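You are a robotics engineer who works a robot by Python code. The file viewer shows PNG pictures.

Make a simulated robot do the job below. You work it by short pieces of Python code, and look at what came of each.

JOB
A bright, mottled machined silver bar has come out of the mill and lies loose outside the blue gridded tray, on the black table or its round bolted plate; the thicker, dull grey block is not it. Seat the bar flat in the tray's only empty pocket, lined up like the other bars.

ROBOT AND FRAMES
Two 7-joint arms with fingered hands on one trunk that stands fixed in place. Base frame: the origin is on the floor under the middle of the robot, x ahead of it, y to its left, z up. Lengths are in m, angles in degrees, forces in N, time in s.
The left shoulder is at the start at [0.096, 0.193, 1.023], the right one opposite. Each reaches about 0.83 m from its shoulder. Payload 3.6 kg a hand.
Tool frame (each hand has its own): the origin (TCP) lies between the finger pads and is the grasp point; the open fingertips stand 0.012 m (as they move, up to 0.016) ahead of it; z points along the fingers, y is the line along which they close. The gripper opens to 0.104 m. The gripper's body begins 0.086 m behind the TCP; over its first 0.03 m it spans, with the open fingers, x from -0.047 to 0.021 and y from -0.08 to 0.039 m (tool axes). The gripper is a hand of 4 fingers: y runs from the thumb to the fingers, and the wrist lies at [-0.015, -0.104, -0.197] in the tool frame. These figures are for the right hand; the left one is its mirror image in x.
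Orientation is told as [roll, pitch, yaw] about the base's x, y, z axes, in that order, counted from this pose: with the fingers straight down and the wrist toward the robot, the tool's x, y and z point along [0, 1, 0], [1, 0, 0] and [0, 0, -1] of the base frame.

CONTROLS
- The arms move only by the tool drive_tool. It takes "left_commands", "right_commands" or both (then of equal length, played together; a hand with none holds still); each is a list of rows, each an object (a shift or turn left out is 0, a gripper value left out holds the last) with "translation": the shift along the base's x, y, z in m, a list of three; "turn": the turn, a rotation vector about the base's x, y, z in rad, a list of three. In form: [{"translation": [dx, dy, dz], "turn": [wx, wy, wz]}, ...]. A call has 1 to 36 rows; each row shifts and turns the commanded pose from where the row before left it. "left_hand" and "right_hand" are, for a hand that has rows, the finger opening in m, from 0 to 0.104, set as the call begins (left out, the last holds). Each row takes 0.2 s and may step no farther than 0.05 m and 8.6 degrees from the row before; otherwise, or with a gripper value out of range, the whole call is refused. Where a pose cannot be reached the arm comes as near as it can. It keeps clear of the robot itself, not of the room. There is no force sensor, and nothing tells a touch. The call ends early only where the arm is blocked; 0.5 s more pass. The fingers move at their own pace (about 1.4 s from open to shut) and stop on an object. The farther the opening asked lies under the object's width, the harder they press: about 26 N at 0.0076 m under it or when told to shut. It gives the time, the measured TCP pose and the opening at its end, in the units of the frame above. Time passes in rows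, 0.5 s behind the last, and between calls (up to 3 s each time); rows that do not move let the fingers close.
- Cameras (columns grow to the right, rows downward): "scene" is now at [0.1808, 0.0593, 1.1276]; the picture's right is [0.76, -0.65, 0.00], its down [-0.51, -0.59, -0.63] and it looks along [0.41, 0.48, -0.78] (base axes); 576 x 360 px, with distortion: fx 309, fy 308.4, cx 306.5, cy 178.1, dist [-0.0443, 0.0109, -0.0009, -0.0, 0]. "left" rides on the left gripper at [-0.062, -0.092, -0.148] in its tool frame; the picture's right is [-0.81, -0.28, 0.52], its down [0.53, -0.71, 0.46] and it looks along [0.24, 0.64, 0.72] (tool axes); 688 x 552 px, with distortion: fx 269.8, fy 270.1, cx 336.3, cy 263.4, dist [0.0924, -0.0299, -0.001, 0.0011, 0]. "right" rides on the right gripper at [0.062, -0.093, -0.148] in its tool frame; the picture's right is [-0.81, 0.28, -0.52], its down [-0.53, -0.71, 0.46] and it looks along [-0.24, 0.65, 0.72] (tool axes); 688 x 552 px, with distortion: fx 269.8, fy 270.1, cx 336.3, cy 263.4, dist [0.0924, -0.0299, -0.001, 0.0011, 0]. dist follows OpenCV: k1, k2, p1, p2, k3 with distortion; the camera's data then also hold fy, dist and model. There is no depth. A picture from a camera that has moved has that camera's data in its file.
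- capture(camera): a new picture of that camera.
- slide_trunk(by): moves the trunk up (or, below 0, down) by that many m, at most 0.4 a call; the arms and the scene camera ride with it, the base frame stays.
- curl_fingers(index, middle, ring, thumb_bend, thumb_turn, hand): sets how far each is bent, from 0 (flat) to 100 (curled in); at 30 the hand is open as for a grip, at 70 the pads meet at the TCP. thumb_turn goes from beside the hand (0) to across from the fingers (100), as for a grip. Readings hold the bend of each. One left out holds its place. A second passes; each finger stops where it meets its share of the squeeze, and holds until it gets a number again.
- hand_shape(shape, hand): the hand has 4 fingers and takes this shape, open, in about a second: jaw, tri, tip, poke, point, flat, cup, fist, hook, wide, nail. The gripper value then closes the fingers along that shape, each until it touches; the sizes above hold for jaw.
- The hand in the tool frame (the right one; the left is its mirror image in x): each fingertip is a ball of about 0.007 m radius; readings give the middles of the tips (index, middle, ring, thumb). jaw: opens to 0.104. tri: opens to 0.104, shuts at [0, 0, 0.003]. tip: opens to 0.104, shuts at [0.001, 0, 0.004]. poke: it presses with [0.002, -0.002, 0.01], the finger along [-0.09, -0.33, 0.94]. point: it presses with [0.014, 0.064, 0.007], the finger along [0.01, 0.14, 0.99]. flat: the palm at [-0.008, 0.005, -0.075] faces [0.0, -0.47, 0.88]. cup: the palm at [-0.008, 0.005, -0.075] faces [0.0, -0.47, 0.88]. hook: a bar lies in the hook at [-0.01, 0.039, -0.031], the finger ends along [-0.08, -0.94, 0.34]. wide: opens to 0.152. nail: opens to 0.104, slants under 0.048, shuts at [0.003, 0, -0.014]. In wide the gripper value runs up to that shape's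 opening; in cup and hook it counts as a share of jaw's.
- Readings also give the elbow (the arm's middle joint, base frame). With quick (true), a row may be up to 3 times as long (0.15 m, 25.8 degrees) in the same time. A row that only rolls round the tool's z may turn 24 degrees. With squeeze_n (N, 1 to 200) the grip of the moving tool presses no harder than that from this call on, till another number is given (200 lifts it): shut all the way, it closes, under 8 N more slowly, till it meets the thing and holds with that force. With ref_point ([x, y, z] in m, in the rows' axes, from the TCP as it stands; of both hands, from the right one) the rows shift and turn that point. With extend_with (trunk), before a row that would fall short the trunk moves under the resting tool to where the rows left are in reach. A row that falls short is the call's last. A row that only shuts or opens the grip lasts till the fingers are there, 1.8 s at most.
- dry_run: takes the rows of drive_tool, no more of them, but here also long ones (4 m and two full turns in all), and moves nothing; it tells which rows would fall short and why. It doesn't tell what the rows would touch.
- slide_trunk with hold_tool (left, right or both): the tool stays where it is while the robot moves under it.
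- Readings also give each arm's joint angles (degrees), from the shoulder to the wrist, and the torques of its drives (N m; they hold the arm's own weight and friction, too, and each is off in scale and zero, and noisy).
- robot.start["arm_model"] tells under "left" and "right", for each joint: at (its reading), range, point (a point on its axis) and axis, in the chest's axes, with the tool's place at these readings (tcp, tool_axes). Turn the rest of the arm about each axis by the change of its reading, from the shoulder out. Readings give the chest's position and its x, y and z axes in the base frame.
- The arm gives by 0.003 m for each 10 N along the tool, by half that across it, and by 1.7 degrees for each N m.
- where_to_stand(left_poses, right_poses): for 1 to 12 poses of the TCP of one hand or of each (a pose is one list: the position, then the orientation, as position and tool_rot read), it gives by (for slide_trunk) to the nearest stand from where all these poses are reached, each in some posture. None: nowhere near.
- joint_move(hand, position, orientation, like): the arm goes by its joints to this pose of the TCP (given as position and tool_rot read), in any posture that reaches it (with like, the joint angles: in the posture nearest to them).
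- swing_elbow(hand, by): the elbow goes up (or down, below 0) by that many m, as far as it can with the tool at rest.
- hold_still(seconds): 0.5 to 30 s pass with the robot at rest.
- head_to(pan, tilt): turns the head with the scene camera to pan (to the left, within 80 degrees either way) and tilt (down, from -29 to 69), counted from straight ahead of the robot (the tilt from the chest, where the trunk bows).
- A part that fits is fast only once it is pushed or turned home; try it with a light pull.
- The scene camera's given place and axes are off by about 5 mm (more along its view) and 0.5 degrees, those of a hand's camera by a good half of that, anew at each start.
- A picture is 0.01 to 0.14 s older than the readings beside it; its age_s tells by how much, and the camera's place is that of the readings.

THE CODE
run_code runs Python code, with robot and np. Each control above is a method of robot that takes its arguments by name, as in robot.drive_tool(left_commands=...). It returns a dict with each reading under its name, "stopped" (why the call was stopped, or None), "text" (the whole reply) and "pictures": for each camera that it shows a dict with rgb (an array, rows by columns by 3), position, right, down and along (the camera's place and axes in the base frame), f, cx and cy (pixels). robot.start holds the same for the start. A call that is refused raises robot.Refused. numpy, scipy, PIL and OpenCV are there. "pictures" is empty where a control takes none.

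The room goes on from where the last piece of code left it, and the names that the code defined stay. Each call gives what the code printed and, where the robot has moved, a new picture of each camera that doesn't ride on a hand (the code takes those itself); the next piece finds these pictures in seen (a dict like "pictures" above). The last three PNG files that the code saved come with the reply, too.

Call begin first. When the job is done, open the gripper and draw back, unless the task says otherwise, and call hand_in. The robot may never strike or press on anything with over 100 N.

Request:
begin()

```text
The code runs in /workdir/runs/start0.
clock: 0.0
left_position: [0.356, 0.4184, 0.9925]
left_tool_rot: [0.0, 0.0, 0.1]
left_opening: 0.1036
left_shape: jaw
left_bend: [30.0, 30.0, 30.0, 30.0, 97.0]
left_fingertips: [[-0.0058, 0.0576, 0.0029], [0.0107, 0.0587, 0.0031], [0.0278, 0.0605, 0.0005], [-0.0002, -0.058, 0.0018]]
left_joint angles: [27.7, 72.8, 63.2, 124.3, 88.8, -109.7, 19.8]
left_joint torques: [2.46, 13.54, 5.79, 0.49, -0.33, 0.53, 0.11]
left_elbow: [0.0999, 0.4949, 0.9515]
right_position: [0.5382, 0.0401, 0.9929]
right_tool_rot: [0.0, -0.1, -0.1]
right_opening: 0.1037
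right_shape: jaw
right_bend: [30.0, 30.0, 30.0, 30.0, 97.0]
right_fingertips: [[0.0056, 0.0585, 0.0036], [-0.011, 0.0589, 0.0039], [-0.0274, 0.0592, -0.0005], [0.0002, -0.0594, 0.0024]]
right_joint angles: [147.5, 16.7, -83.3, 98.9, -105.2, 94.2, -99.2]
right_joint torques: [14.2, 1.62, 7.55, -2.4, -0.55, -0.03, 0.0]
right_elbow: [0.3853, -0.2544, 1.1346]
trunk travel left (down, up): [-0.25, 0.286]
chest position: [0.0798, -0.0005, 1.0336]
chest axes: [[0.8012, -0.0002, -0.5984], [0.0002, 1.0, 0.0], [0.5984, -0.0001, 0.8012]]
head pan, tilt: [49.5, 51.3]
at 0 s; pictures: scene
```

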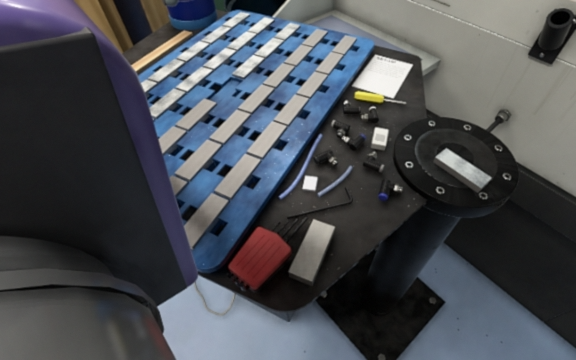

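```python
import numpy as np, cv2, json
from PIL import Image
print(robot.start.keys())
for k,v in robot.start.items():
    if k not in ('pictures','text'): print(k, v)
def save(p,name,s=2):
    im=Image.fromarray(p['rgb']); im=im.resize((im.width*s,im.height*s),Image.LANCZOS); im.save(name)
P={}
for c in ['scene','left','right']:
    r=robot.capture(camera=c)
    p=r['pictures'][c]; P[c]=p
    print(c,{k:v for k,v in p.items() if k!='rgb'})
    save(p,c+'.png',2)
```

```text
dict_keys(['stopped', 'text', 'clock', 'left_position', 'left_tool_rot', 'left_opening', 'left_shape', 'left_bend', 'left_fingertips', 'left_joint angles', 'left_joint torques', 'left_elbow', 'right_position', 'right_tool_rot', 'right_opening', 'right_shape', 'right_bend', 'right_fingertips', 'right_joint angles', 'right_joint torques', 'right_elbow', 'trunk travel left (down, up)', 'chest position', 'chest axes', 'head pan, tilt', 'pictures', 'arm_model'])
stopped None
clock 0.0
left_position [0.356, 0.4184, 0.9925]
left_tool_rot [0.0, 0.0, 0.1]
left_opening 0.1036
left_shape jaw
left_bend [30.0, 30.0, 30.0, 30.0, 97.0]
left_fingertips [[-0.0058, 0.0576, 0.0029], [0.0107, 0.0587, 0.0031], [0.0278, 0.0605, 0.0005], [-0.0002, -0.058, 0.0018]]
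left_joint angles [27.7, 72.8, 63.2, 124.3, 88.8, -109.7, 19.8]
left_joint torques [2.46, 13.54, 5.79, 0.49, -0.33, 0.53, 0.11]
left_elbow [0.0999, 0.4949, 0.9515]
right_position [0.5382, 0.0401, 0.9929]
right_tool_rot [0.0, -0.1, -0.1]
right_opening 0.1037
right_shape jaw
right_bend [30.0, 30.0, 30.0, 30.0, 97.0]
right_fingertips [[0.0056, 0.0585, 0.0036], [-0.011, 0.0589, 0.0039], [-0.0274, 0.0592, -0.0005], [0.0002, -0.0594, 0.0024]]
right_joint angles [147.5, 16.7, -83.3, 98.9, -105.2, 94.2, -99.2]
right_joint torques [14.2, 1.62, 7.55, -2.4, -0.55, -0.03, 0.0]
right_elbow [0.3853, -0.2544, 1.1346]
trunk travel left (down, up) [-0.25, 0.286]
chest position [0.0798, -0.0005, 1.0336]
chest axes [[0.8012, -0.0002, -0.5984], [0.0002, 1.0, 0.0], [0.5984, -0.0001, 0.8012]]
head pan, tilt [49.5, 51.3]
arm_model {'left': {'at': [27.74, 72.75, 63.16, 124.26, 88.79, -109.66, 19.79], 'range': [[-66.0, 170.0], [-23.0, 147.0], [-147.0, 147.0], [2.0, 144.0], [-164.0, 164.0], [-115.0, 115.0], [-172.0, 172.0]], 'point': [[0.02, 0.1246, 0.0], [0.02, 0.1926, 0.0], [0.0329, 0.282, -0.0246], [0.0632, 0.4983, -0.0538], [0.0596, 0.4963, 0.0428], [0.0449, 0.4338, 0.2279], [0.0977, 0.4338, 0.2125]], 'axis': [[0.0, -1.0, 0.0], [0.8851, 0.0, 0.4655], [-0.138, -0.955, 0.2624], [0.9904, -0.1339, 0.0337], [0.0752, 0.3189, -0.9448], [-0.0949, -0.9409, -0.3252], [-0.9601, 0.0001, 0.2798]], 'slides': [False, False, False, False, False, False, False], 'tcp': [0.2466, 0.4188, 0.1323], 'tool_axes': [[0.0002, 1.0, 0.0001], [0.8012, -0.0002, 0.5984], [0.5984, 0.0, -0.8012]]}, 'right': {'at': [147.46, 16.72, -83.33, 98.92, -105.19, 94.21, -99.24], 'range': [[-66.0, 170.0], [-23.0, 147.0], [-147.0, 147.0], [2.0, 144.0], [-164.0, 164.0], [-115.0, 115.0], [-172.0, 172.0]], 'point': [[0.02, -0.1246, 0.0], [0.02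, -0.1926, 0.0], [0.0682, -0.2195, 0.0756], [0.1824, -0.2546, 0.2608], [0.1952, -0.1679, 0.3015], [0.1903, 0.0249, 0.3357], [0.2431, 0.0248, 0.3203]], 'axis': [[0.0, -1.0, 0.0], [0.843, 0.0, -0.5379], [0.5151, -0.2877, 0.8074], [-0.8553, -0.1113, 0.506], [-0.0248, 0.9843, 0.1746], [-0.2754, 0.1612, -0.9477], [0.9602, -0.0008, -0.2792]], 'slides': [False, False, False, False, False, False, False], 'tcp': [0.3921, 0.0397, 0.2402], 'tool_axes': [[0.0009, 1.0, 0.0003], [0.8009, -0.0009, 0.5988], [0.5988, -0.0003, -0.8009]]}}
scene {'position': array([0.1808, 0.0593, 1.1276]), 'right': array([ 0.7604, -0.6494,  0.    ]), 'down': array([-0.5066, -0.5932, -0.6257]), 'along': array([ 0.4064,  0.4758, -0.7801]), 'f': 309.0, 'cx': 306.5, 'cy': 178.1, 'fy': 308.4, 'dist': array([-0.0443,  0.0109, -0.0009, -0.    ,  0.    ]), 'model': 'radial', 'age_s': 0.122}
left {'position': array([0.2647, 0.3578, 1.1417]), 'right': array([-0.2764, -0.8104, -0.5166]), 'down': array([-0.7126,  0.5336, -0.4557]), 'along': array([ 0.6449,  0.2422, -0.7249]), 'f': 269.8, 'cx': 336.3, 'cy': 263.4, 'fy': 270.1, 'dist': array([ 0.0924, -0.0299, -0.001 ,  0.0011,  0.    ]), 'model': 'radial', 'age_s': 0.127}
right {'position': array([0.4447, 0.1018, 1.1415]), 'right': array([ 0.2724, -0.8114,  0.5172]), 'down': array([-0.7141, -0.5307, -0.4566]), 'along': array([ 0.6449, -0.245 , -0.7239]), 'f': 269.8, 'cx': 336.3, 'cy': 263.4, 'fy': 270.1, 'dist': array([ 0.0924, -0.0299, -0.001 ,  0.0011,  0.    ]), 'model': 'radial', 'age_s': 0.13}
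at 0 s; pictures: scene.png, left.png, right.png
```

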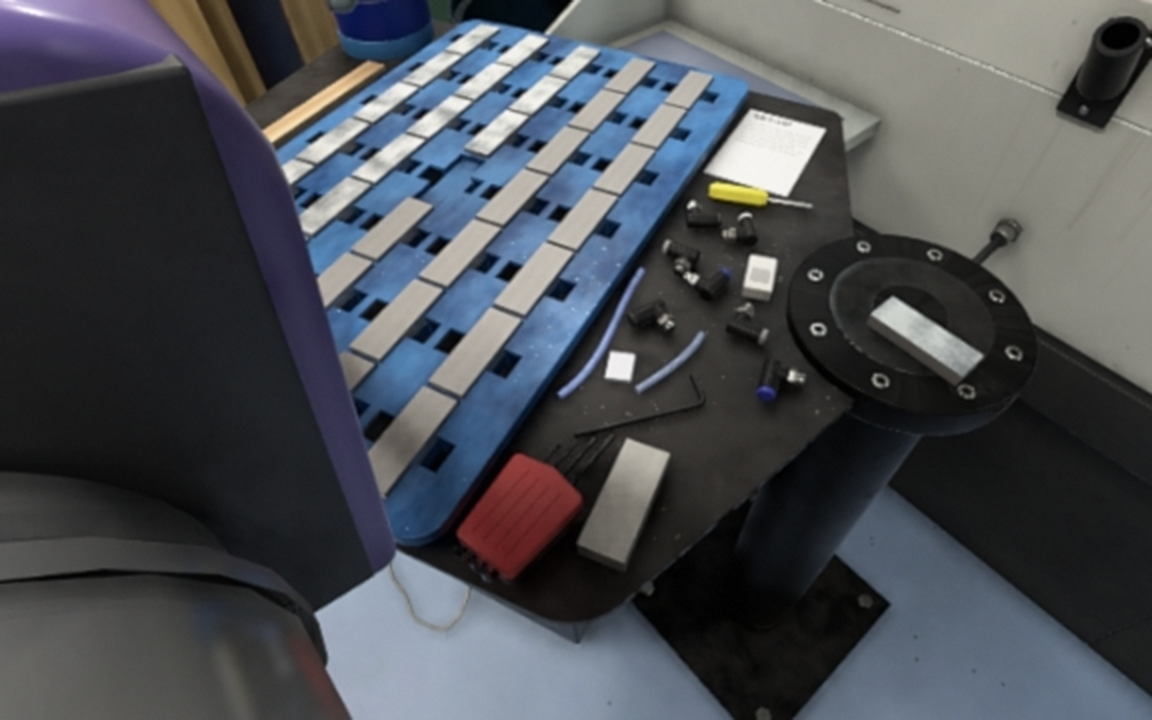

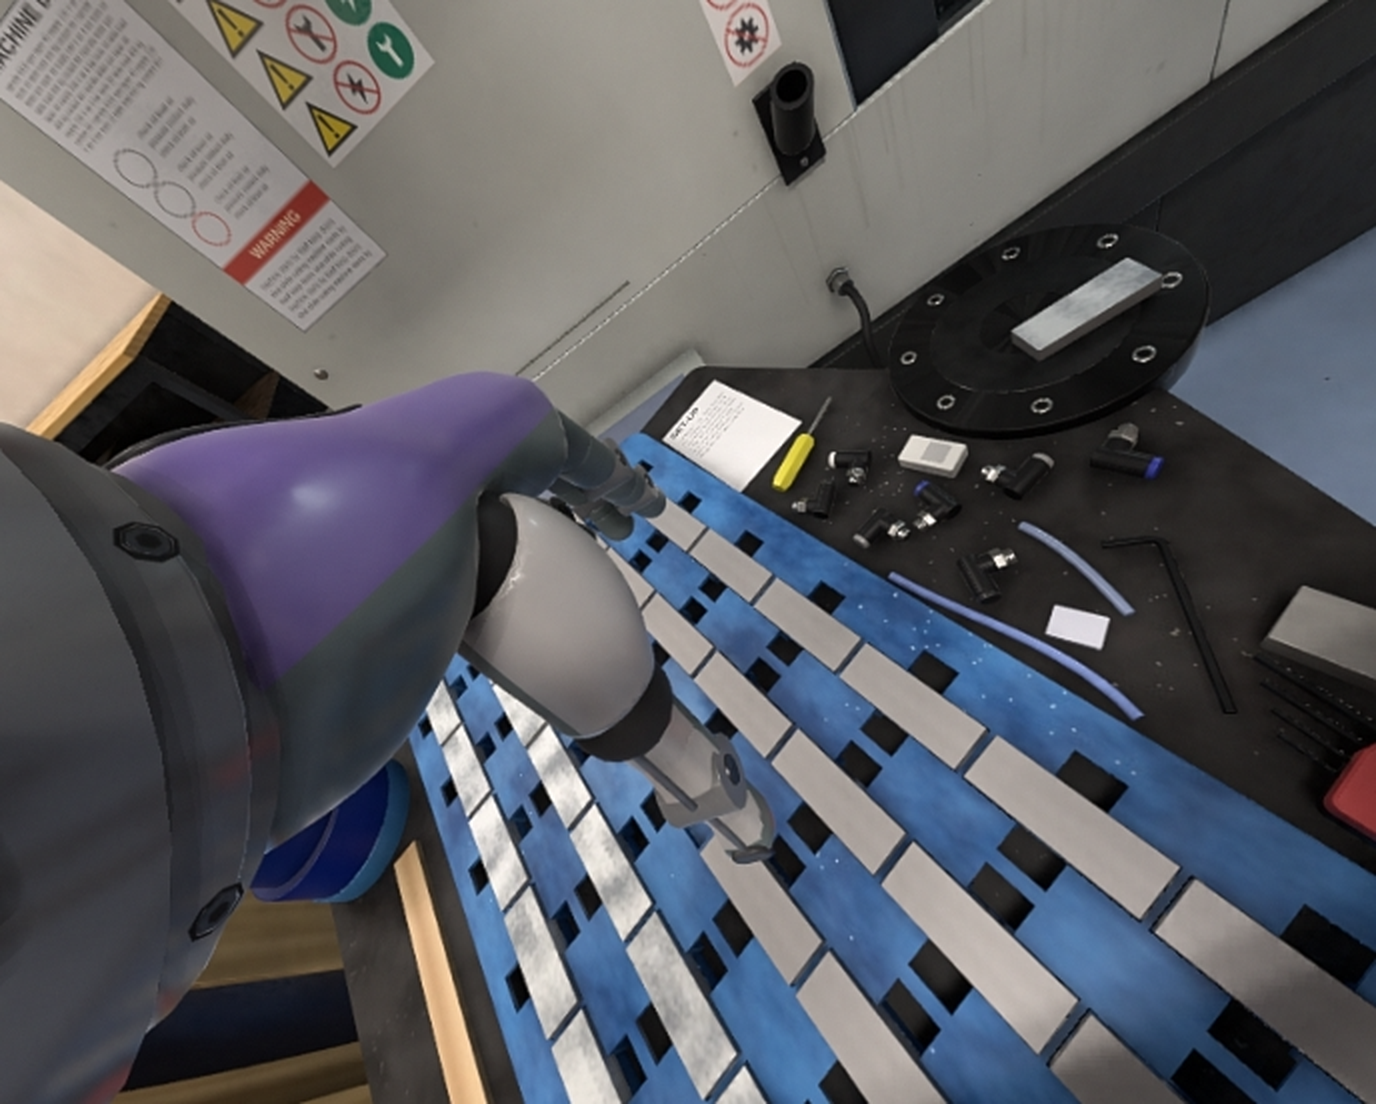

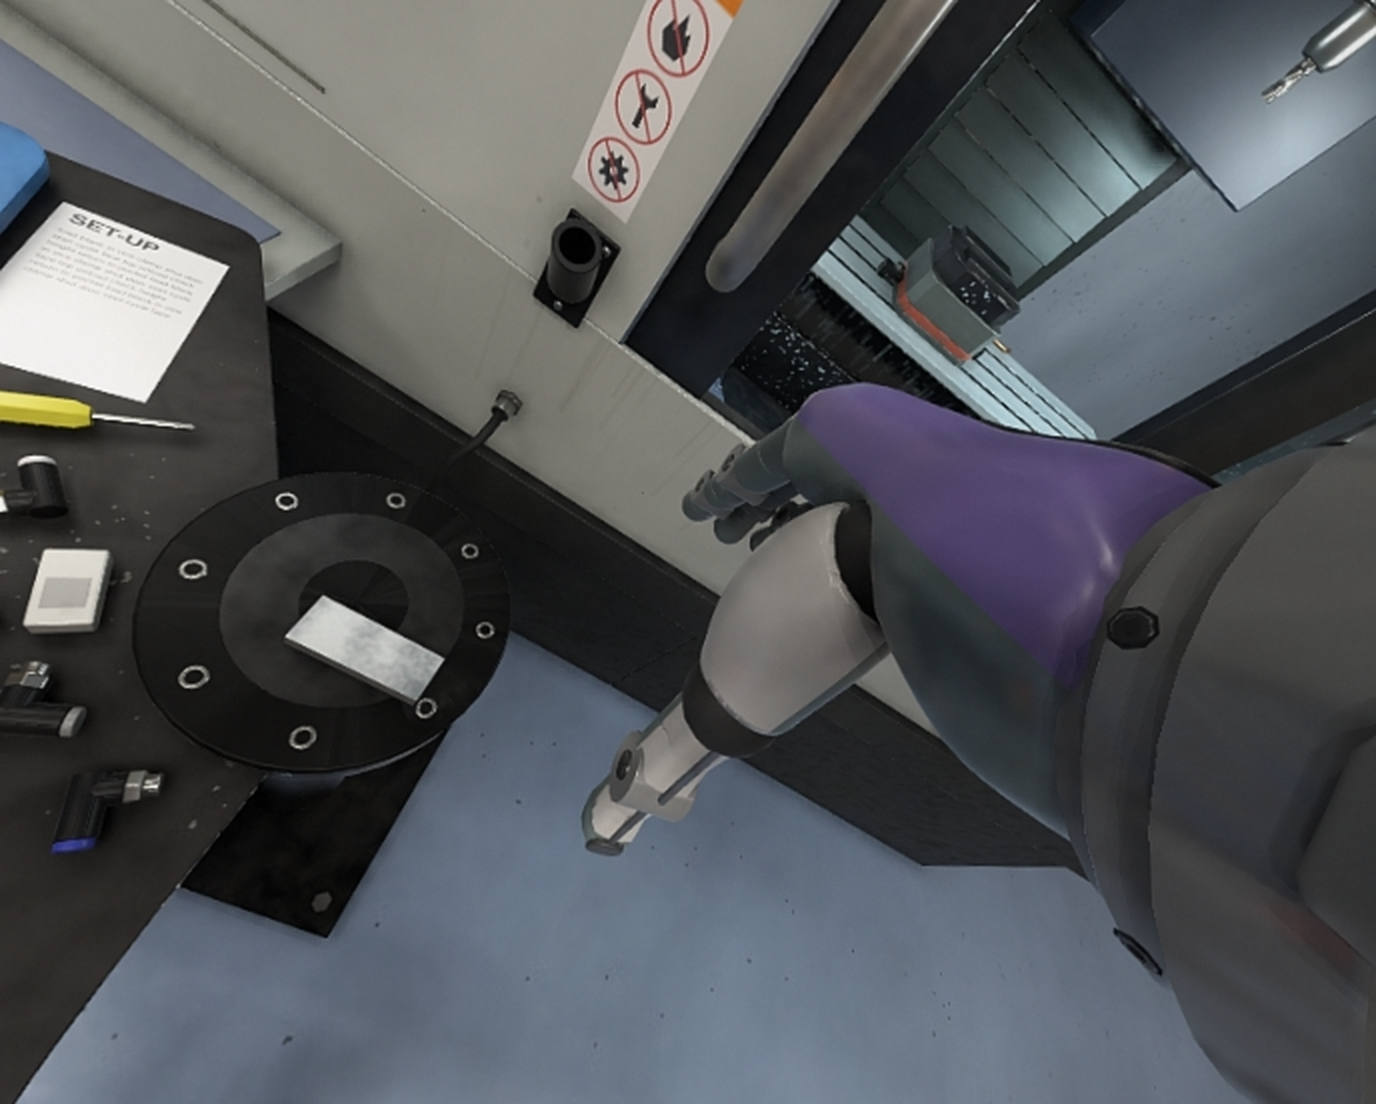

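```python
def K(p): return np.array([[p['f'],0,p['cx']],[0,p.get('fy',p['f']),p['cy']],[0,0,1.]])
def Rm(p):
    R=np.array([p['right'],p['down'],p['along']],float)
    u,s,vt=np.linalg.svd(R); return u@vt
def ray(p,uv):
    n=cv2.undistortPointsIter(np.array([[uv]],float),K(p),np.array(p['dist'],float),None,None,(cv2.TERM_CRITERIA_COUNT|cv2.TERM_CRITERIA_EPS,100,1e-10))[0,0]
    d=Rm(p).T@np.array([n[0],n[1],1]); return np.array(p['position'],float),d/np.linalg.norm(d)
def proj(p,X):
    X=np.atleast_2d(np.array(X,float)); Xc=(X-p['position'])@Rm(p).T
    uv,_=cv2.projectPoints(Xc,np.zeros(3),np.zeros(3),K(p),np.array(p['dist'],float)); return uv[:,0]
def onz(p,uv,z):
    o,d=ray(p,uv); return o+d*(z-o[2])/d[2]
def tri(obs):
    A=np.zeros((3,3));b=np.zeros(3);rs=[]
    for p,uv in obs:
        o,d=ray(p,uv);M=np.eye(3)-np.outer(d,d);A+=M;b+=M@o;rs.append((o,M))
    X=np.linalg.solve(A,b); return X,[round(float(np.linalg.norm(M@(X-o))),4) for o,M in rs]
def crop(p,box,name,s=8,grid=10):
    x0,y0,x1,y1=box
    im=cv2.resize(p['rgb'][y0:y1,x0:x1],None,fx=s,fy=s,interpolation=cv2.INTER_CUBIC).copy()
    if grid:
        for x in range((x0//grid+1)*grid,x1,grid):
            X=int((x-x0+.5)*s); cv2.line(im,(X,0),(X,8),(255,255,0),1); cv2.putText(im,str(x),(X-12,20),0,.4,(255,255,0),1)
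        for y in range((y0//grid+1)*grid,y1,grid):
            Y=int((y-y0+.5)*s); cv2.line(im,(0,Y),(8,Y),(255,255,0),1); cv2.putText(im,str(y),(10,Y+4),0,.4,(255,255,0),1)
    Image.fromarray(im).save(name)
def ortho(p,z,xr,yr,res=0.0005,name=None,grid=0.02):
    # image: up=+x, left=+y
    xs=np.arange(xr[1],xr[0],-res); ys=np.arange(yr[1],yr[0],-res)
    Y,X=np.meshgrid(ys,xs); pts=np.stack([X,Y,np.full_like(X,z)],-1).reshape(-1,3)
    Xc=(pts-p['position'])@Rm(p).T
    x=Xc[:,0]/Xc[:,2];y=Xc[:,1]/Xc[:,2];k1,k2,p1,p2,k3=p['dist'];r2=x*x+y*y
    f=1+k1*r2+k2*r2*r2+k3*r2**3
    u=(x*f+2*p1*x*y+p2*(r2+2*x*x))*p['f']+p['cx']; v=(y*f+p1*(r2+2*y*y)+2*p2*x*y)*p.get('fy',p['f'])+p['cy']
    bad=(Xc[:,2]<0.01)|(r2>3.2); u[bad]=-10
    im=cv2.remap(p['rgb'],u.reshape(X.shape).astype('f4'),v.reshape(X.shape).astype('f4'),cv2.INTER_CUBIC)
    raw=im.copy()
    if grid:
        for gx in np.arange(np.ceil(xr[0]/grid)*grid,xr[1],grid):
            r=int(round((xr[1]-gx)/res)); cv2.line(im,(0,r),(10,r),(255,255,0),1); cv2.putText(im,'%.2f'%gx,(12,r+4),0,.4,(255,255,0),1)
            for gy in np.arange(np.ceil(yr[0]/grid)*grid,yr[1],grid):
                c=int(round((yr[1]-gy)/res)); cv2.circle(im,(c,r),1,(255,0,0),-1)
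        for gy in np.arange(np.ceil(yr[0]/grid)*grid,yr[1],grid):
            c=int(round((yr[1]-gy)/res)); cv2.line(im,(c,0),(c,10),(255,255,0),1); cv2.putText(im,'%.2f'%gy,(c-14,22),0,.4,(255,255,0),1)
    if name: Image.fromarray(im).save(name)
    return im
np.set_printoptions(precision=4,suppress=True)
h=lambda u,v:(u/2-.25,v/2-.25)
for s,l,r in [((893,296),(1011,332),(324,596)),((983,355),(1128,258),(444,660)),((958,378),(1163,274),(417,700)),((870,314),(1036,351),(286,636))]:
    print(tri([(P['scene'],h(*s)),(P['left'],h(*l)),(P['right'],h(*r))]))
crop(P['scene'],(420,135,510,205),'a.png',10)
crop(P['left'],(495,115,595,195),'b.png',10)
crop(P['right'],(130,285,235,365),'c.png',10)
```

```text
(array([0.5744, 0.1733, 0.7713]), [0.0047, 0.0031, 0.0049])
(array([0.571 , 0.0941, 0.7741]), [0.004, 0.0032, 0.0045])
(array([0.5429, 0.0945, 0.7719]), [0.0038, 0.0011, 0.0043])
(array([0.546 , 0.1743, 0.7703]), [0.0041, 0.002, 0.0048])
at 0 s; pictures: a.png, b.png, c.png
```

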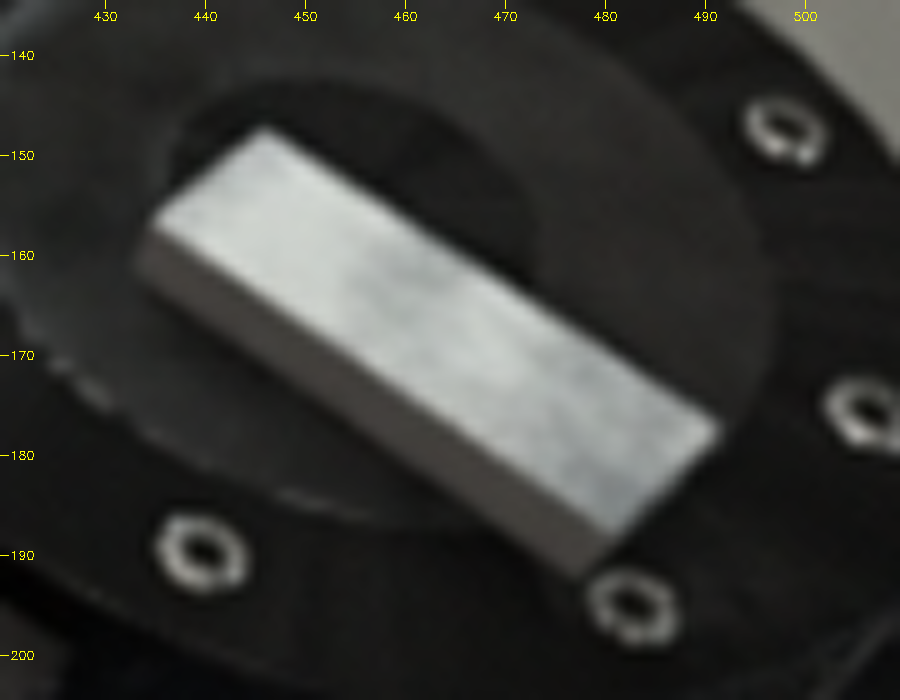

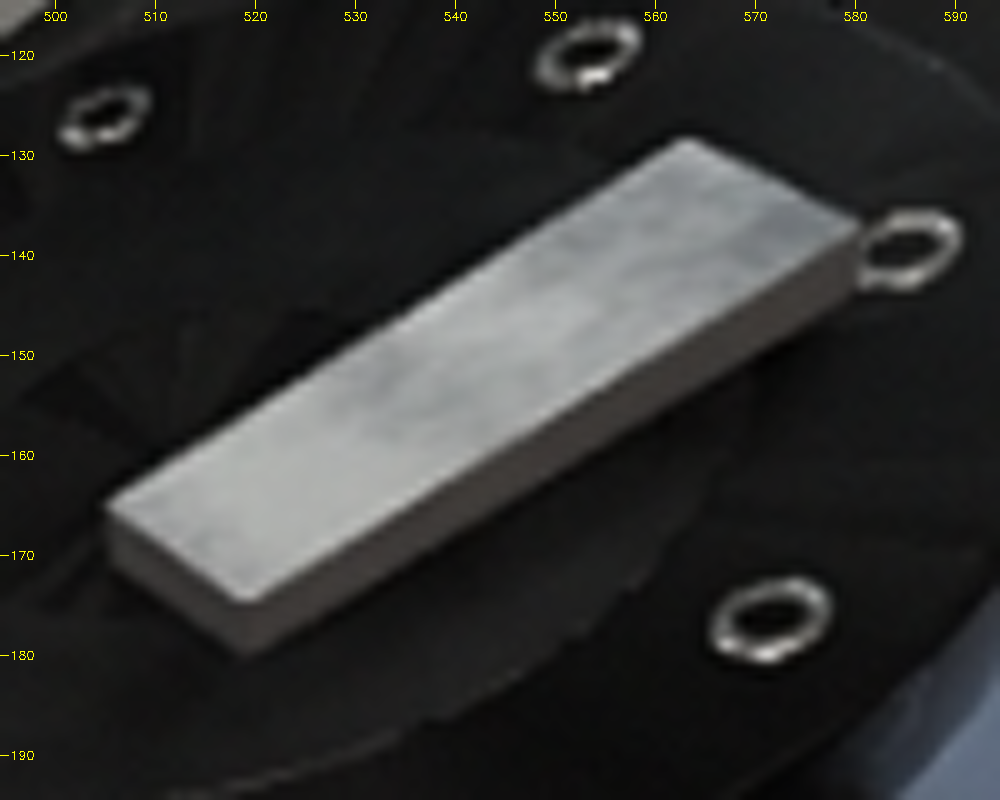

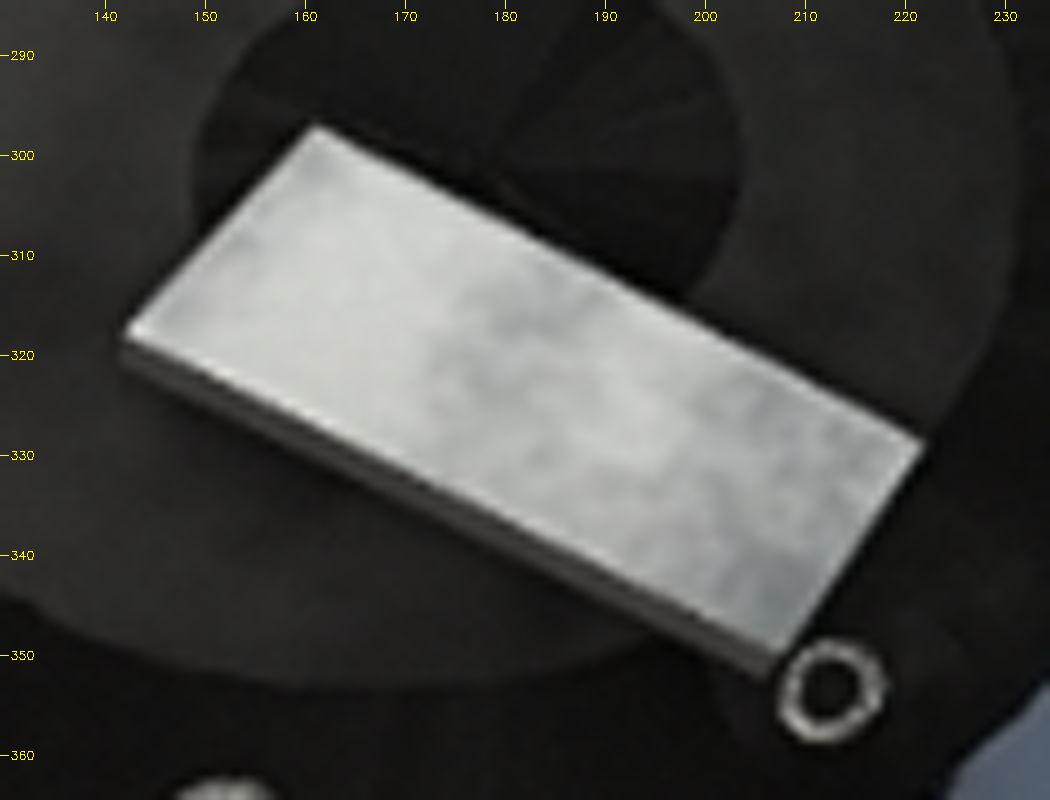

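```python
for s,l in [((457,401),(1150,920)),((423,386),(1084,1005)),((521,319),(957,770)),((494,307),(907,840))]:
    pass
ortho(P['scene'],0.765,(0.15,0.85),(0.0,0.8),0.0008,'a.png',0.05)
ortho(P['left'],0.765,(0.15,0.85),(0.0,0.8),0.0008,'b.png',0.05)
crop(P['scene'],(170,40,290,140),'c.png',9)
```

```text
at 0 s; pictures: a.png, b.png, c.png
```

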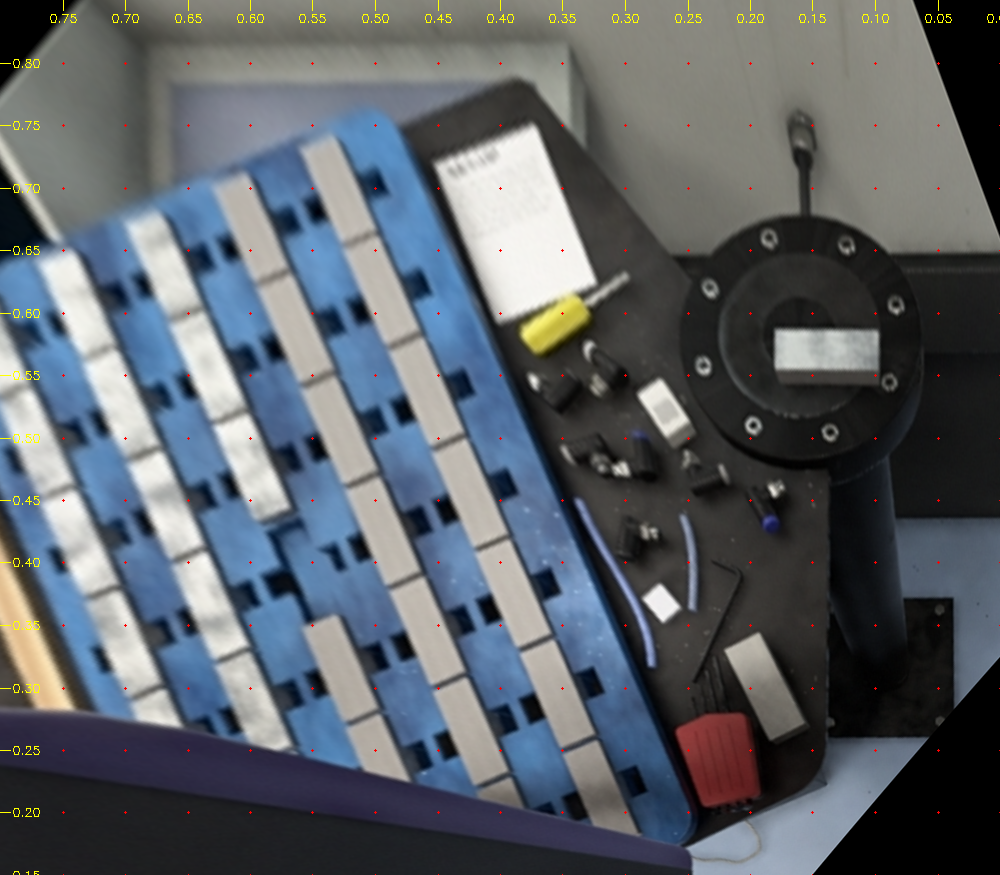

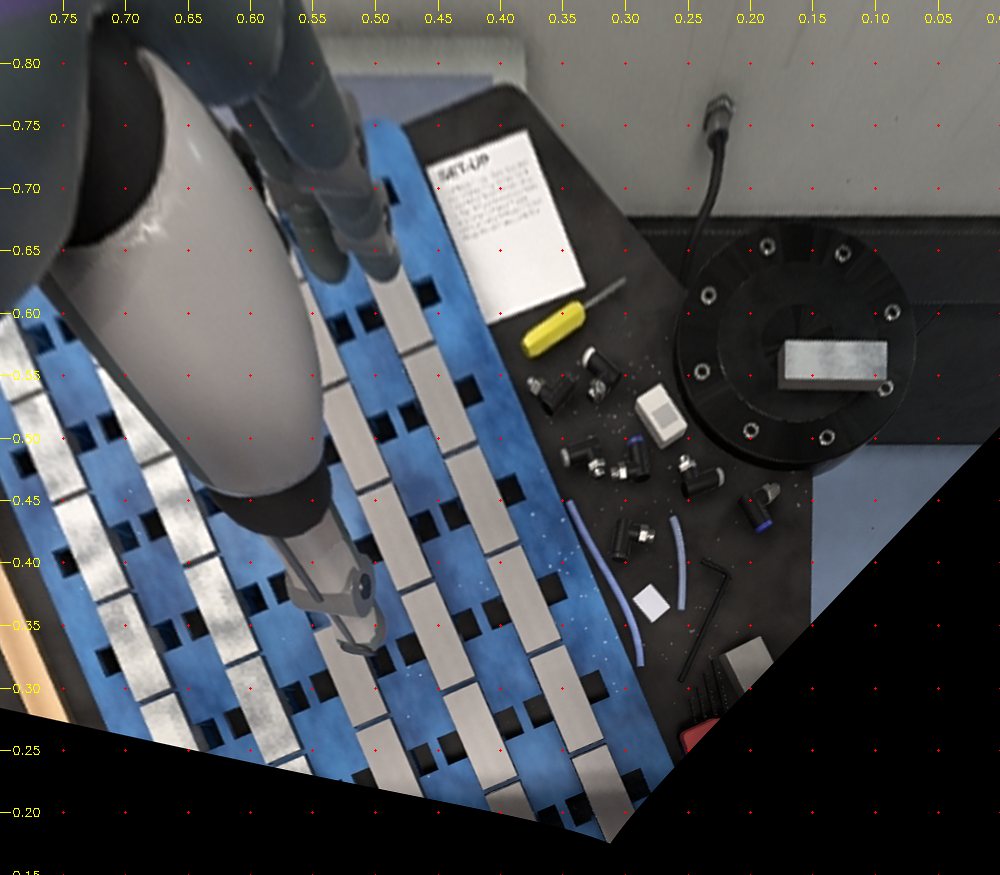

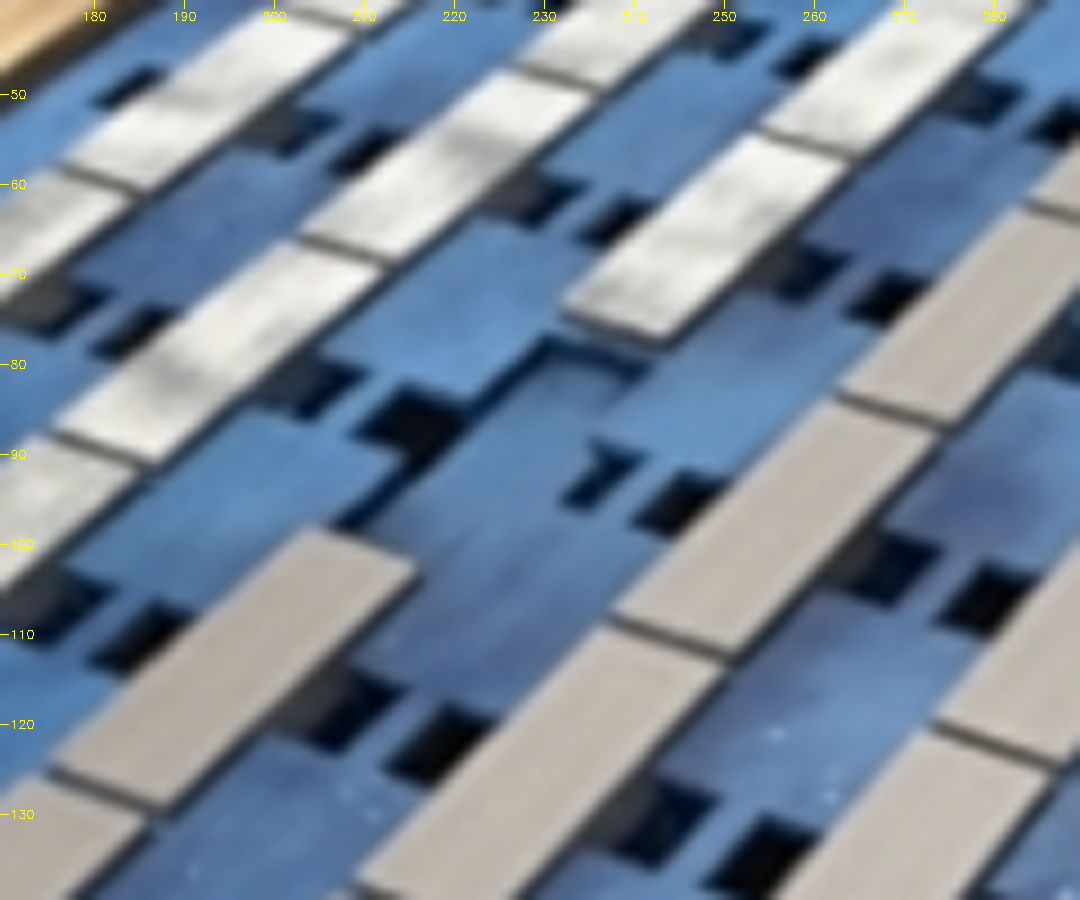

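```python
from scipy.spatial.transform import Rotation as Rot
R0=np.array([[0,1,0],[1,0,0],[0,0,-1.]]).T
def RR(rpy): return Rot.from_euler('xyz',rpy,degrees=True).as_matrix()@R0
def rpy(R): return Rot.from_matrix(R@R0.T).as_euler('xyz',degrees=True)
S=dict(robot.start)
def upd(r):
    global S
    S.update({k:v for k,v in r.items() if k!='pictures'})
    if r.get('stopped'): print('STOPPED',r['stopped'])
    return r
def pose(h): return np.array(S[h+'_position'],float),RR(S[h+'_tool_rot'])
def rows_to(p0,Ra,p1,Rb,step=0.03,ang=6,n=None):
    dp=np.array(p1)-p0; w=Rot.from_matrix(Rb@Ra.T).as_rotvec()
    if n is None: n=int(max(1,np.ceil(np.linalg.norm(dp)/step),np.ceil(np.degrees(np.linalg.norm(w))/ang)))
    return [{'translation':(dp/n).tolist(),'turn':(w/n).tolist()} for i in range(n)]
def st(h='left'):
    print(h,S[h+'_position'],S[h+'_tool_rot'],'open',S[h+'_opening'],'q',S[h+'_joint angles'],'elbow',S[h+'_elbow'],'t',S['clock'])
for yaw in [111.5,-68.5]:
    r=robot.where_to_stand(left_poses=[[0.39,0.555,0.765,0,0,yaw],[0.39,0.555,0.85,0,0,yaw],[0.558,0.134,0.77,0,0,0],[0.558,0.134,0.85,0,0,0]])
    print(yaw,r['text'])
p,R=pose('left')
for yaw in [111.5,-68.5]:
    rows=rows_to(p,R,[0.558,0.134,0.9],RR([0,0,0]),n=5)+rows_to(np.array([0.558,0.134,0.9]),RR([0,0,0]),[0.558,0.134,0.77],RR([0,0,0]),n=2)+rows_to(np.array([0.558,0.134,0.77]),RR([0,0,0]),[0.558,0.134,0.88],RR([0,0,0]),n=2)+rows_to(np.array([0.558,0.134,0.88]),RR([0,0,0]),[0.39,0.555,0.88],RR([0,0,yaw]),n=10)+[{'translation':[0,0,-0.06]}]*2
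    r=robot.dry_run(left_commands=rows); print(yaw,r['text'])
for yaw in [111.5,-68.5]:
    rows=rows_to(p,R,[0.39,0.555,0.88],RR([0,0,yaw]),n=10)+[{'translation':[0,0,-0.06]}]*2
    r=robot.dry_run(left_commands=rows); print(yaw,r['text'])
```

```text
111.5 by: 0.0
-68.5 by: 0.0
111.5 every row is in reach
left fingertips at the last pose, as now bent (base frame): [[0.375, 0.611, 0.757], [0.359, 0.606, 0.756], [0.343, 0.601, 0.76], [0.412, 0.5, 0.758]]
-68.5 every row is in reach
left fingertips at the last pose, as now bent (base frame): [[0.406, 0.499, 0.757], [0.422, 0.504, 0.756], [0.439, 0.51, 0.76], [0.369, 0.61, 0.758]]
111.5 left hand would fall short: row 9, 10 (row 9: joint 1, 6 at its end (1 is at the shoulder); short by 0.008 m and 5.0 degrees; another posture of the arm reaches the last pose; with extend_with the robot looks for a place from which the rows are in reach)
left fingertips at the last pose, as now bent (base frame): [[0.375, 0.612, 0.757], [0.359, 0.607, 0.756], [0.343, 0.601, 0.76], [0.412, 0.501, 0.758]]
-68.5 every row is in reach
left fingertips at the last pose, as now bent (base frame): [[0.406, 0.5, 0.757], [0.422, 0.505, 0.756], [0.439, 0.51, 0.76], [0.369, 0.611, 0.758]]
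at 0 s; pictures: scene
```

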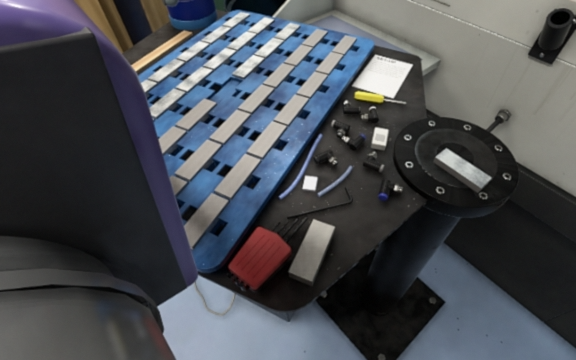

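```python
def mv(h,p1,o,step=0.03,ang=6,hand=None,n=None,**kw):
    p,R=pose(h); Rb=RR(o) if np.ndim(o)==1 else o
    rows=rows_to(p,R,p1,Rb,step,ang,n)
    a={h+'_commands':rows}
    if hand is not None: a[h+'_hand']=hand
    r=upd(robot.drive_tool(**a,**kw)); st(h); return r
LOG=[]
def cap(c,name=None,s=2):
    r=upd(robot.capture(camera=c)); p=r['pictures'][c]
    p=dict(p); p['cam']=c
    for k in ['left_position','left_tool_rot','right_position','right_tool_rot','left_fingertips','left_opening']: p[k]=S.get(k)
    LOG.append(p)
    if name: save(p,name,s)
    return p
r=mv('left',[0.42,0.53,0.95],[0,0,0])
print(r['text'])
L1=cap('left','a.png')
ortho(L1,0.765,(0.29,0.49),(0.45,0.65),0.0002,'b.png',0.02)
```

```text
left [0.4225, 0.5333, 0.951] [-0.1, 0.1, 0.0] open 0.1036 q [25.2, 74.8, 53.1, 98.2, 80.7, -95.0, -4.0] elbow [0.1028, 0.5027, 0.9634] t 1.5
clock: 1.5
left_position: [0.4225, 0.5333, 0.951]
left_tool_rot: [-0.1, 0.1, 0.0]
left_opening: 0.1036
left_shape: jaw
left_bend: [30.0, 30.0, 30.0, 30.0, 97.0]
left_fingertips: [[-0.0058, 0.0576, 0.0029], [0.0107, 0.0587, 0.0031], [0.0278, 0.0605, 0.0005], [-0.0002, -0.058, 0.0018]]
left_joint angles: [25.2, 74.8, 53.1, 98.2, 80.7, -95.0, -4.0]
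left_joint torques: [3.97, 14.92, 7.4, 2.92, -0.08, 0.59, 0.19]
left_elbow: [0.1028, 0.5027, 0.9634]
right_position: [0.5382, 0.04, 0.9929]
right_tool_rot: [0.0, -0.1, -0.1]
right_opening: 0.1037
right_shape: jaw
right_bend: [30.0, 30.0, 30.0, 30.0, 97.0]
right_fingertips: [[0.0056, 0.0585, 0.0036], [-0.011, 0.0589, 0.0039], [-0.0274, 0.0592, -0.0005], [0.0002, -0.0594, 0.0024]]
right_joint angles: [147.5, 16.7, -83.3, 98.9, -105.2, 94.2, -99.2]
right_joint torques: [14.37, 1.49, 7.35, -2.48, -0.52, 0.01, 0.0]
right_elbow: [0.3853, -0.2544, 1.1346]
left joints allow a turn about the tool's z of: [100.0, -200.0]
trunk travel left (down, up): [-0.25, 0.286]
chest position: [0.0797, -0.0005, 1.0336]
chest axes: [[0.8012, 0.0, -0.5983], [0.0, 1.0, 0.0], [0.5983, 0.0, 0.8012]]
head pan, tilt: [49.5, 51.3]
at 2 s; pictures: scene, a.png, b.png
```

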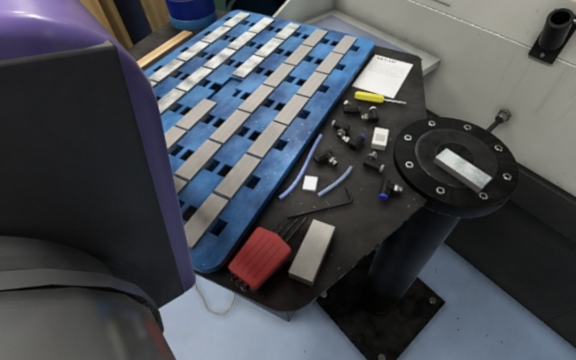

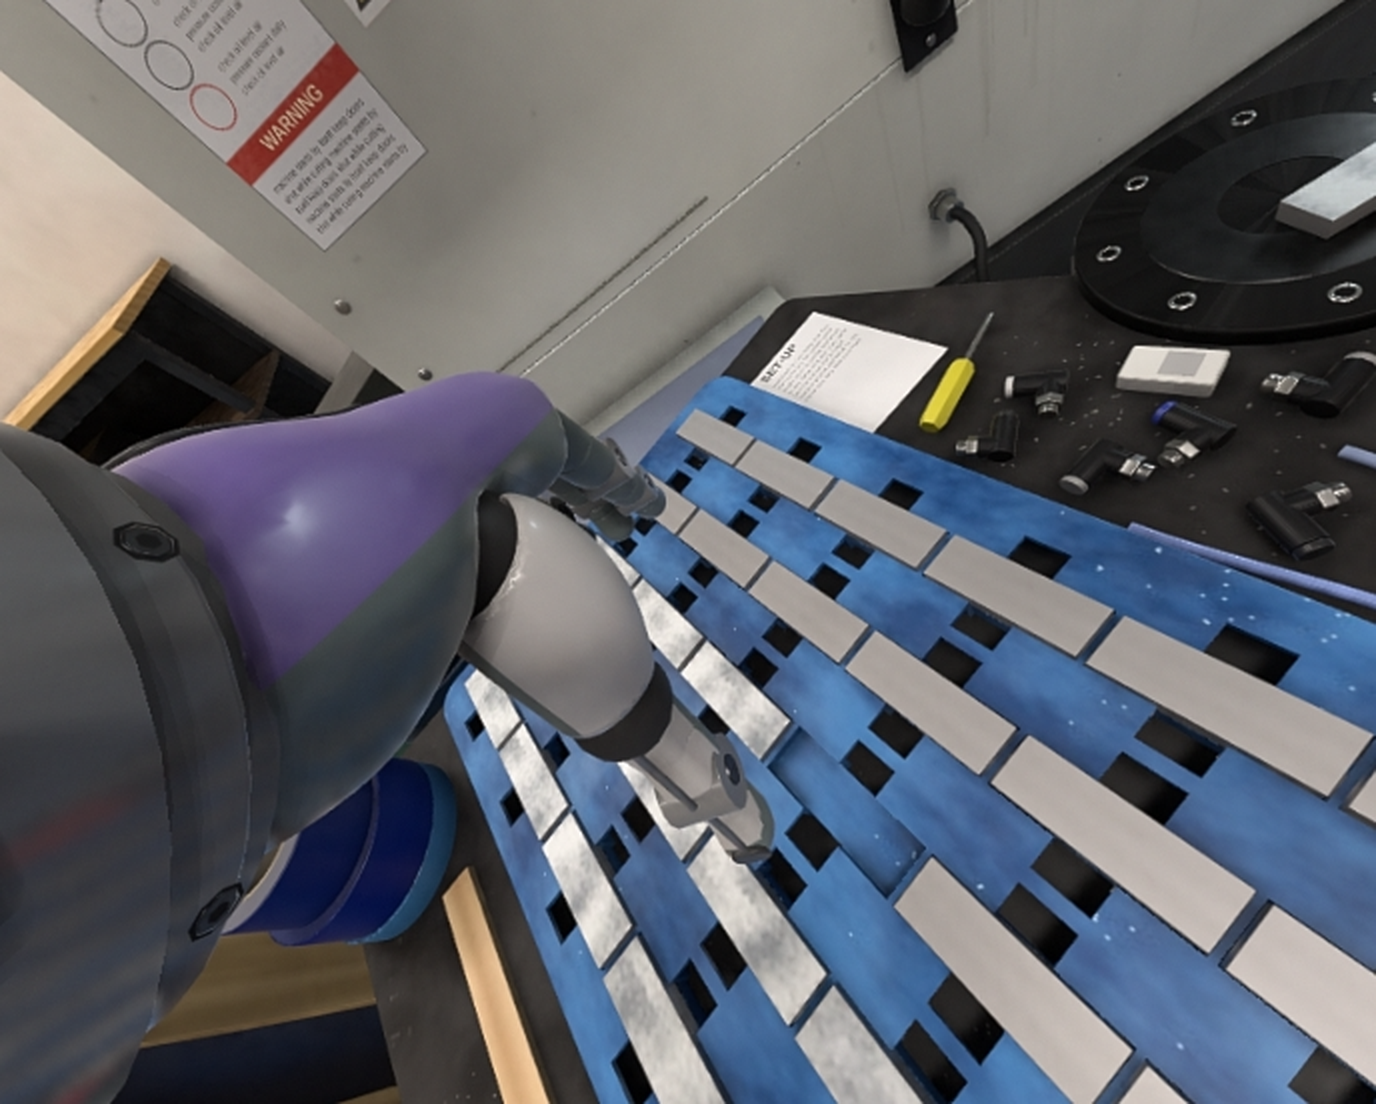

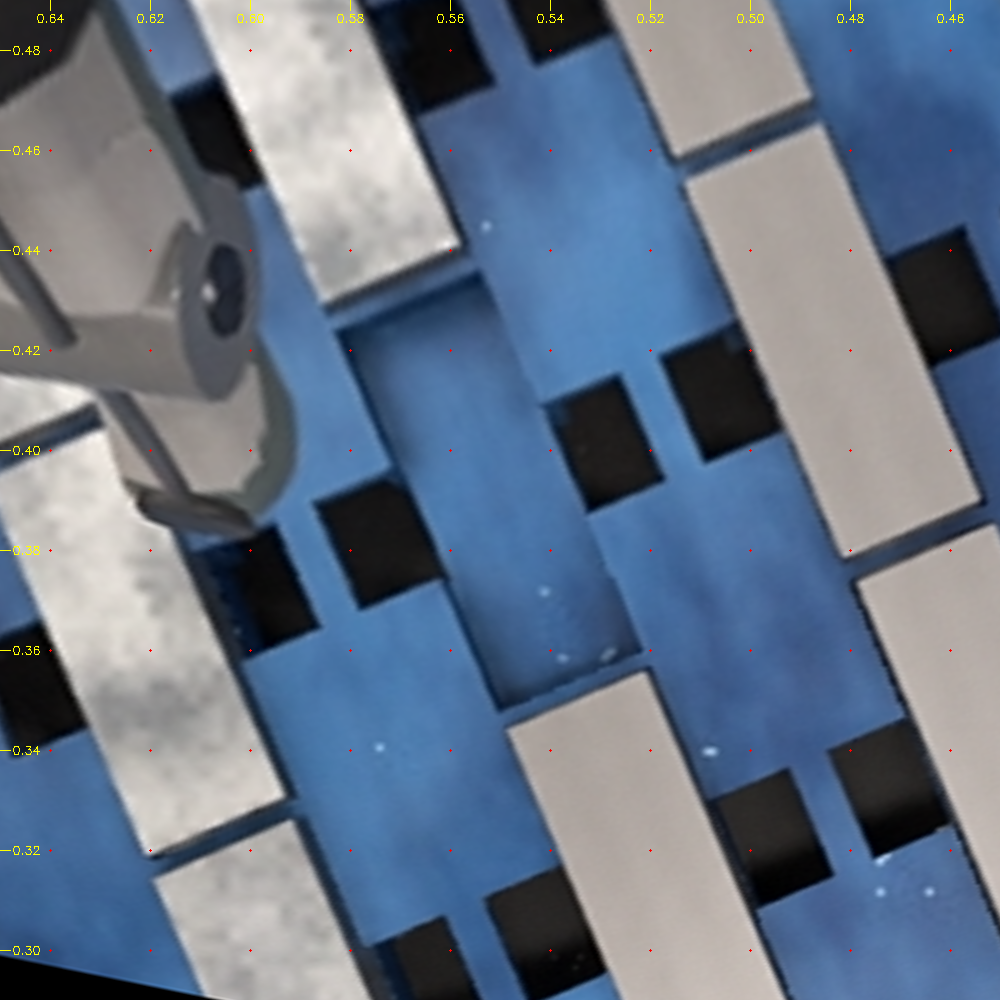

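```python
r=mv('left',[0.46,0.59,0.87],[0,0,0]); upd(robot.hold_still(seconds=0.5)); st()
L2=cap('left')
ortho(L2,0.765,(0.29,0.49),(0.45,0.65),0.0002,'a.png',0.02)
r=mv('left',[0.46,0.55,0.87],[0,0,-35]); upd(robot.hold_still(seconds=0.5)); st()
L3=cap('left')
r=mv('left',[0.43,0.52,0.87],[0,0,-68.5]); upd(robot.hold_still(seconds=0.5)); st()
L4=cap('left','c.png')
ortho(L4,0.765,(0.29,0.49),(0.45,0.65),0.0002,'b.png',0.02)
```

```text
left [0.4595, 0.587, 0.8686] [-0.1, 0.1, 0.0] open 0.1036 q [24.6, 75.8, 38.6, 83.7, 82.0, -77.8, -15.3] elbow [0.1061, 0.5012, 0.9622] t 2.8
left [0.4595, 0.5873, 0.8686] [0.0, 0.0, 0.1] open 0.1036 q [24.5, 75.7, 38.8, 83.8, 81.8, -77.8, -15.4] elbow [0.1049, 0.5002, 0.9562] t 3.3
left [0.4598, 0.5506, 0.8699] [0.4, -0.2, -35.2] open 0.1036 q [30.9, 87.0, 18.9, 72.7, 112.8, -78.9, -54.0] elbow [0.1216, 0.5052, 1.0122] t 4.8
left [0.4597, 0.5508, 0.8698] [0.3, -0.1, -35.1] open 0.1036 q [30.9, 87.0, 19.1, 72.7, 112.7, -78.9, -53.8] elbow [0.1216, 0.5052, 1.0122] t 5.3
left [0.4279, 0.5189, 0.8722] [-0.1, -0.2, -68.4] open 0.1036 q [16.4, 99.4, 15.9, 67.5, 137.2, -88.1, -89.0] elbow [0.1443, 0.4986, 1.0665] t 6.9
left [0.4277, 0.5188, 0.872] [-0.1, -0.3, -68.8] open 0.1036 q [15.7, 99.7, 16.0, 67.2, 137.7, -88.3, -89.6] elbow [0.1428, 0.4997, 1.0726] t 7.4
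at 7 s; pictures: scene, a.png, c.png, b.png
```

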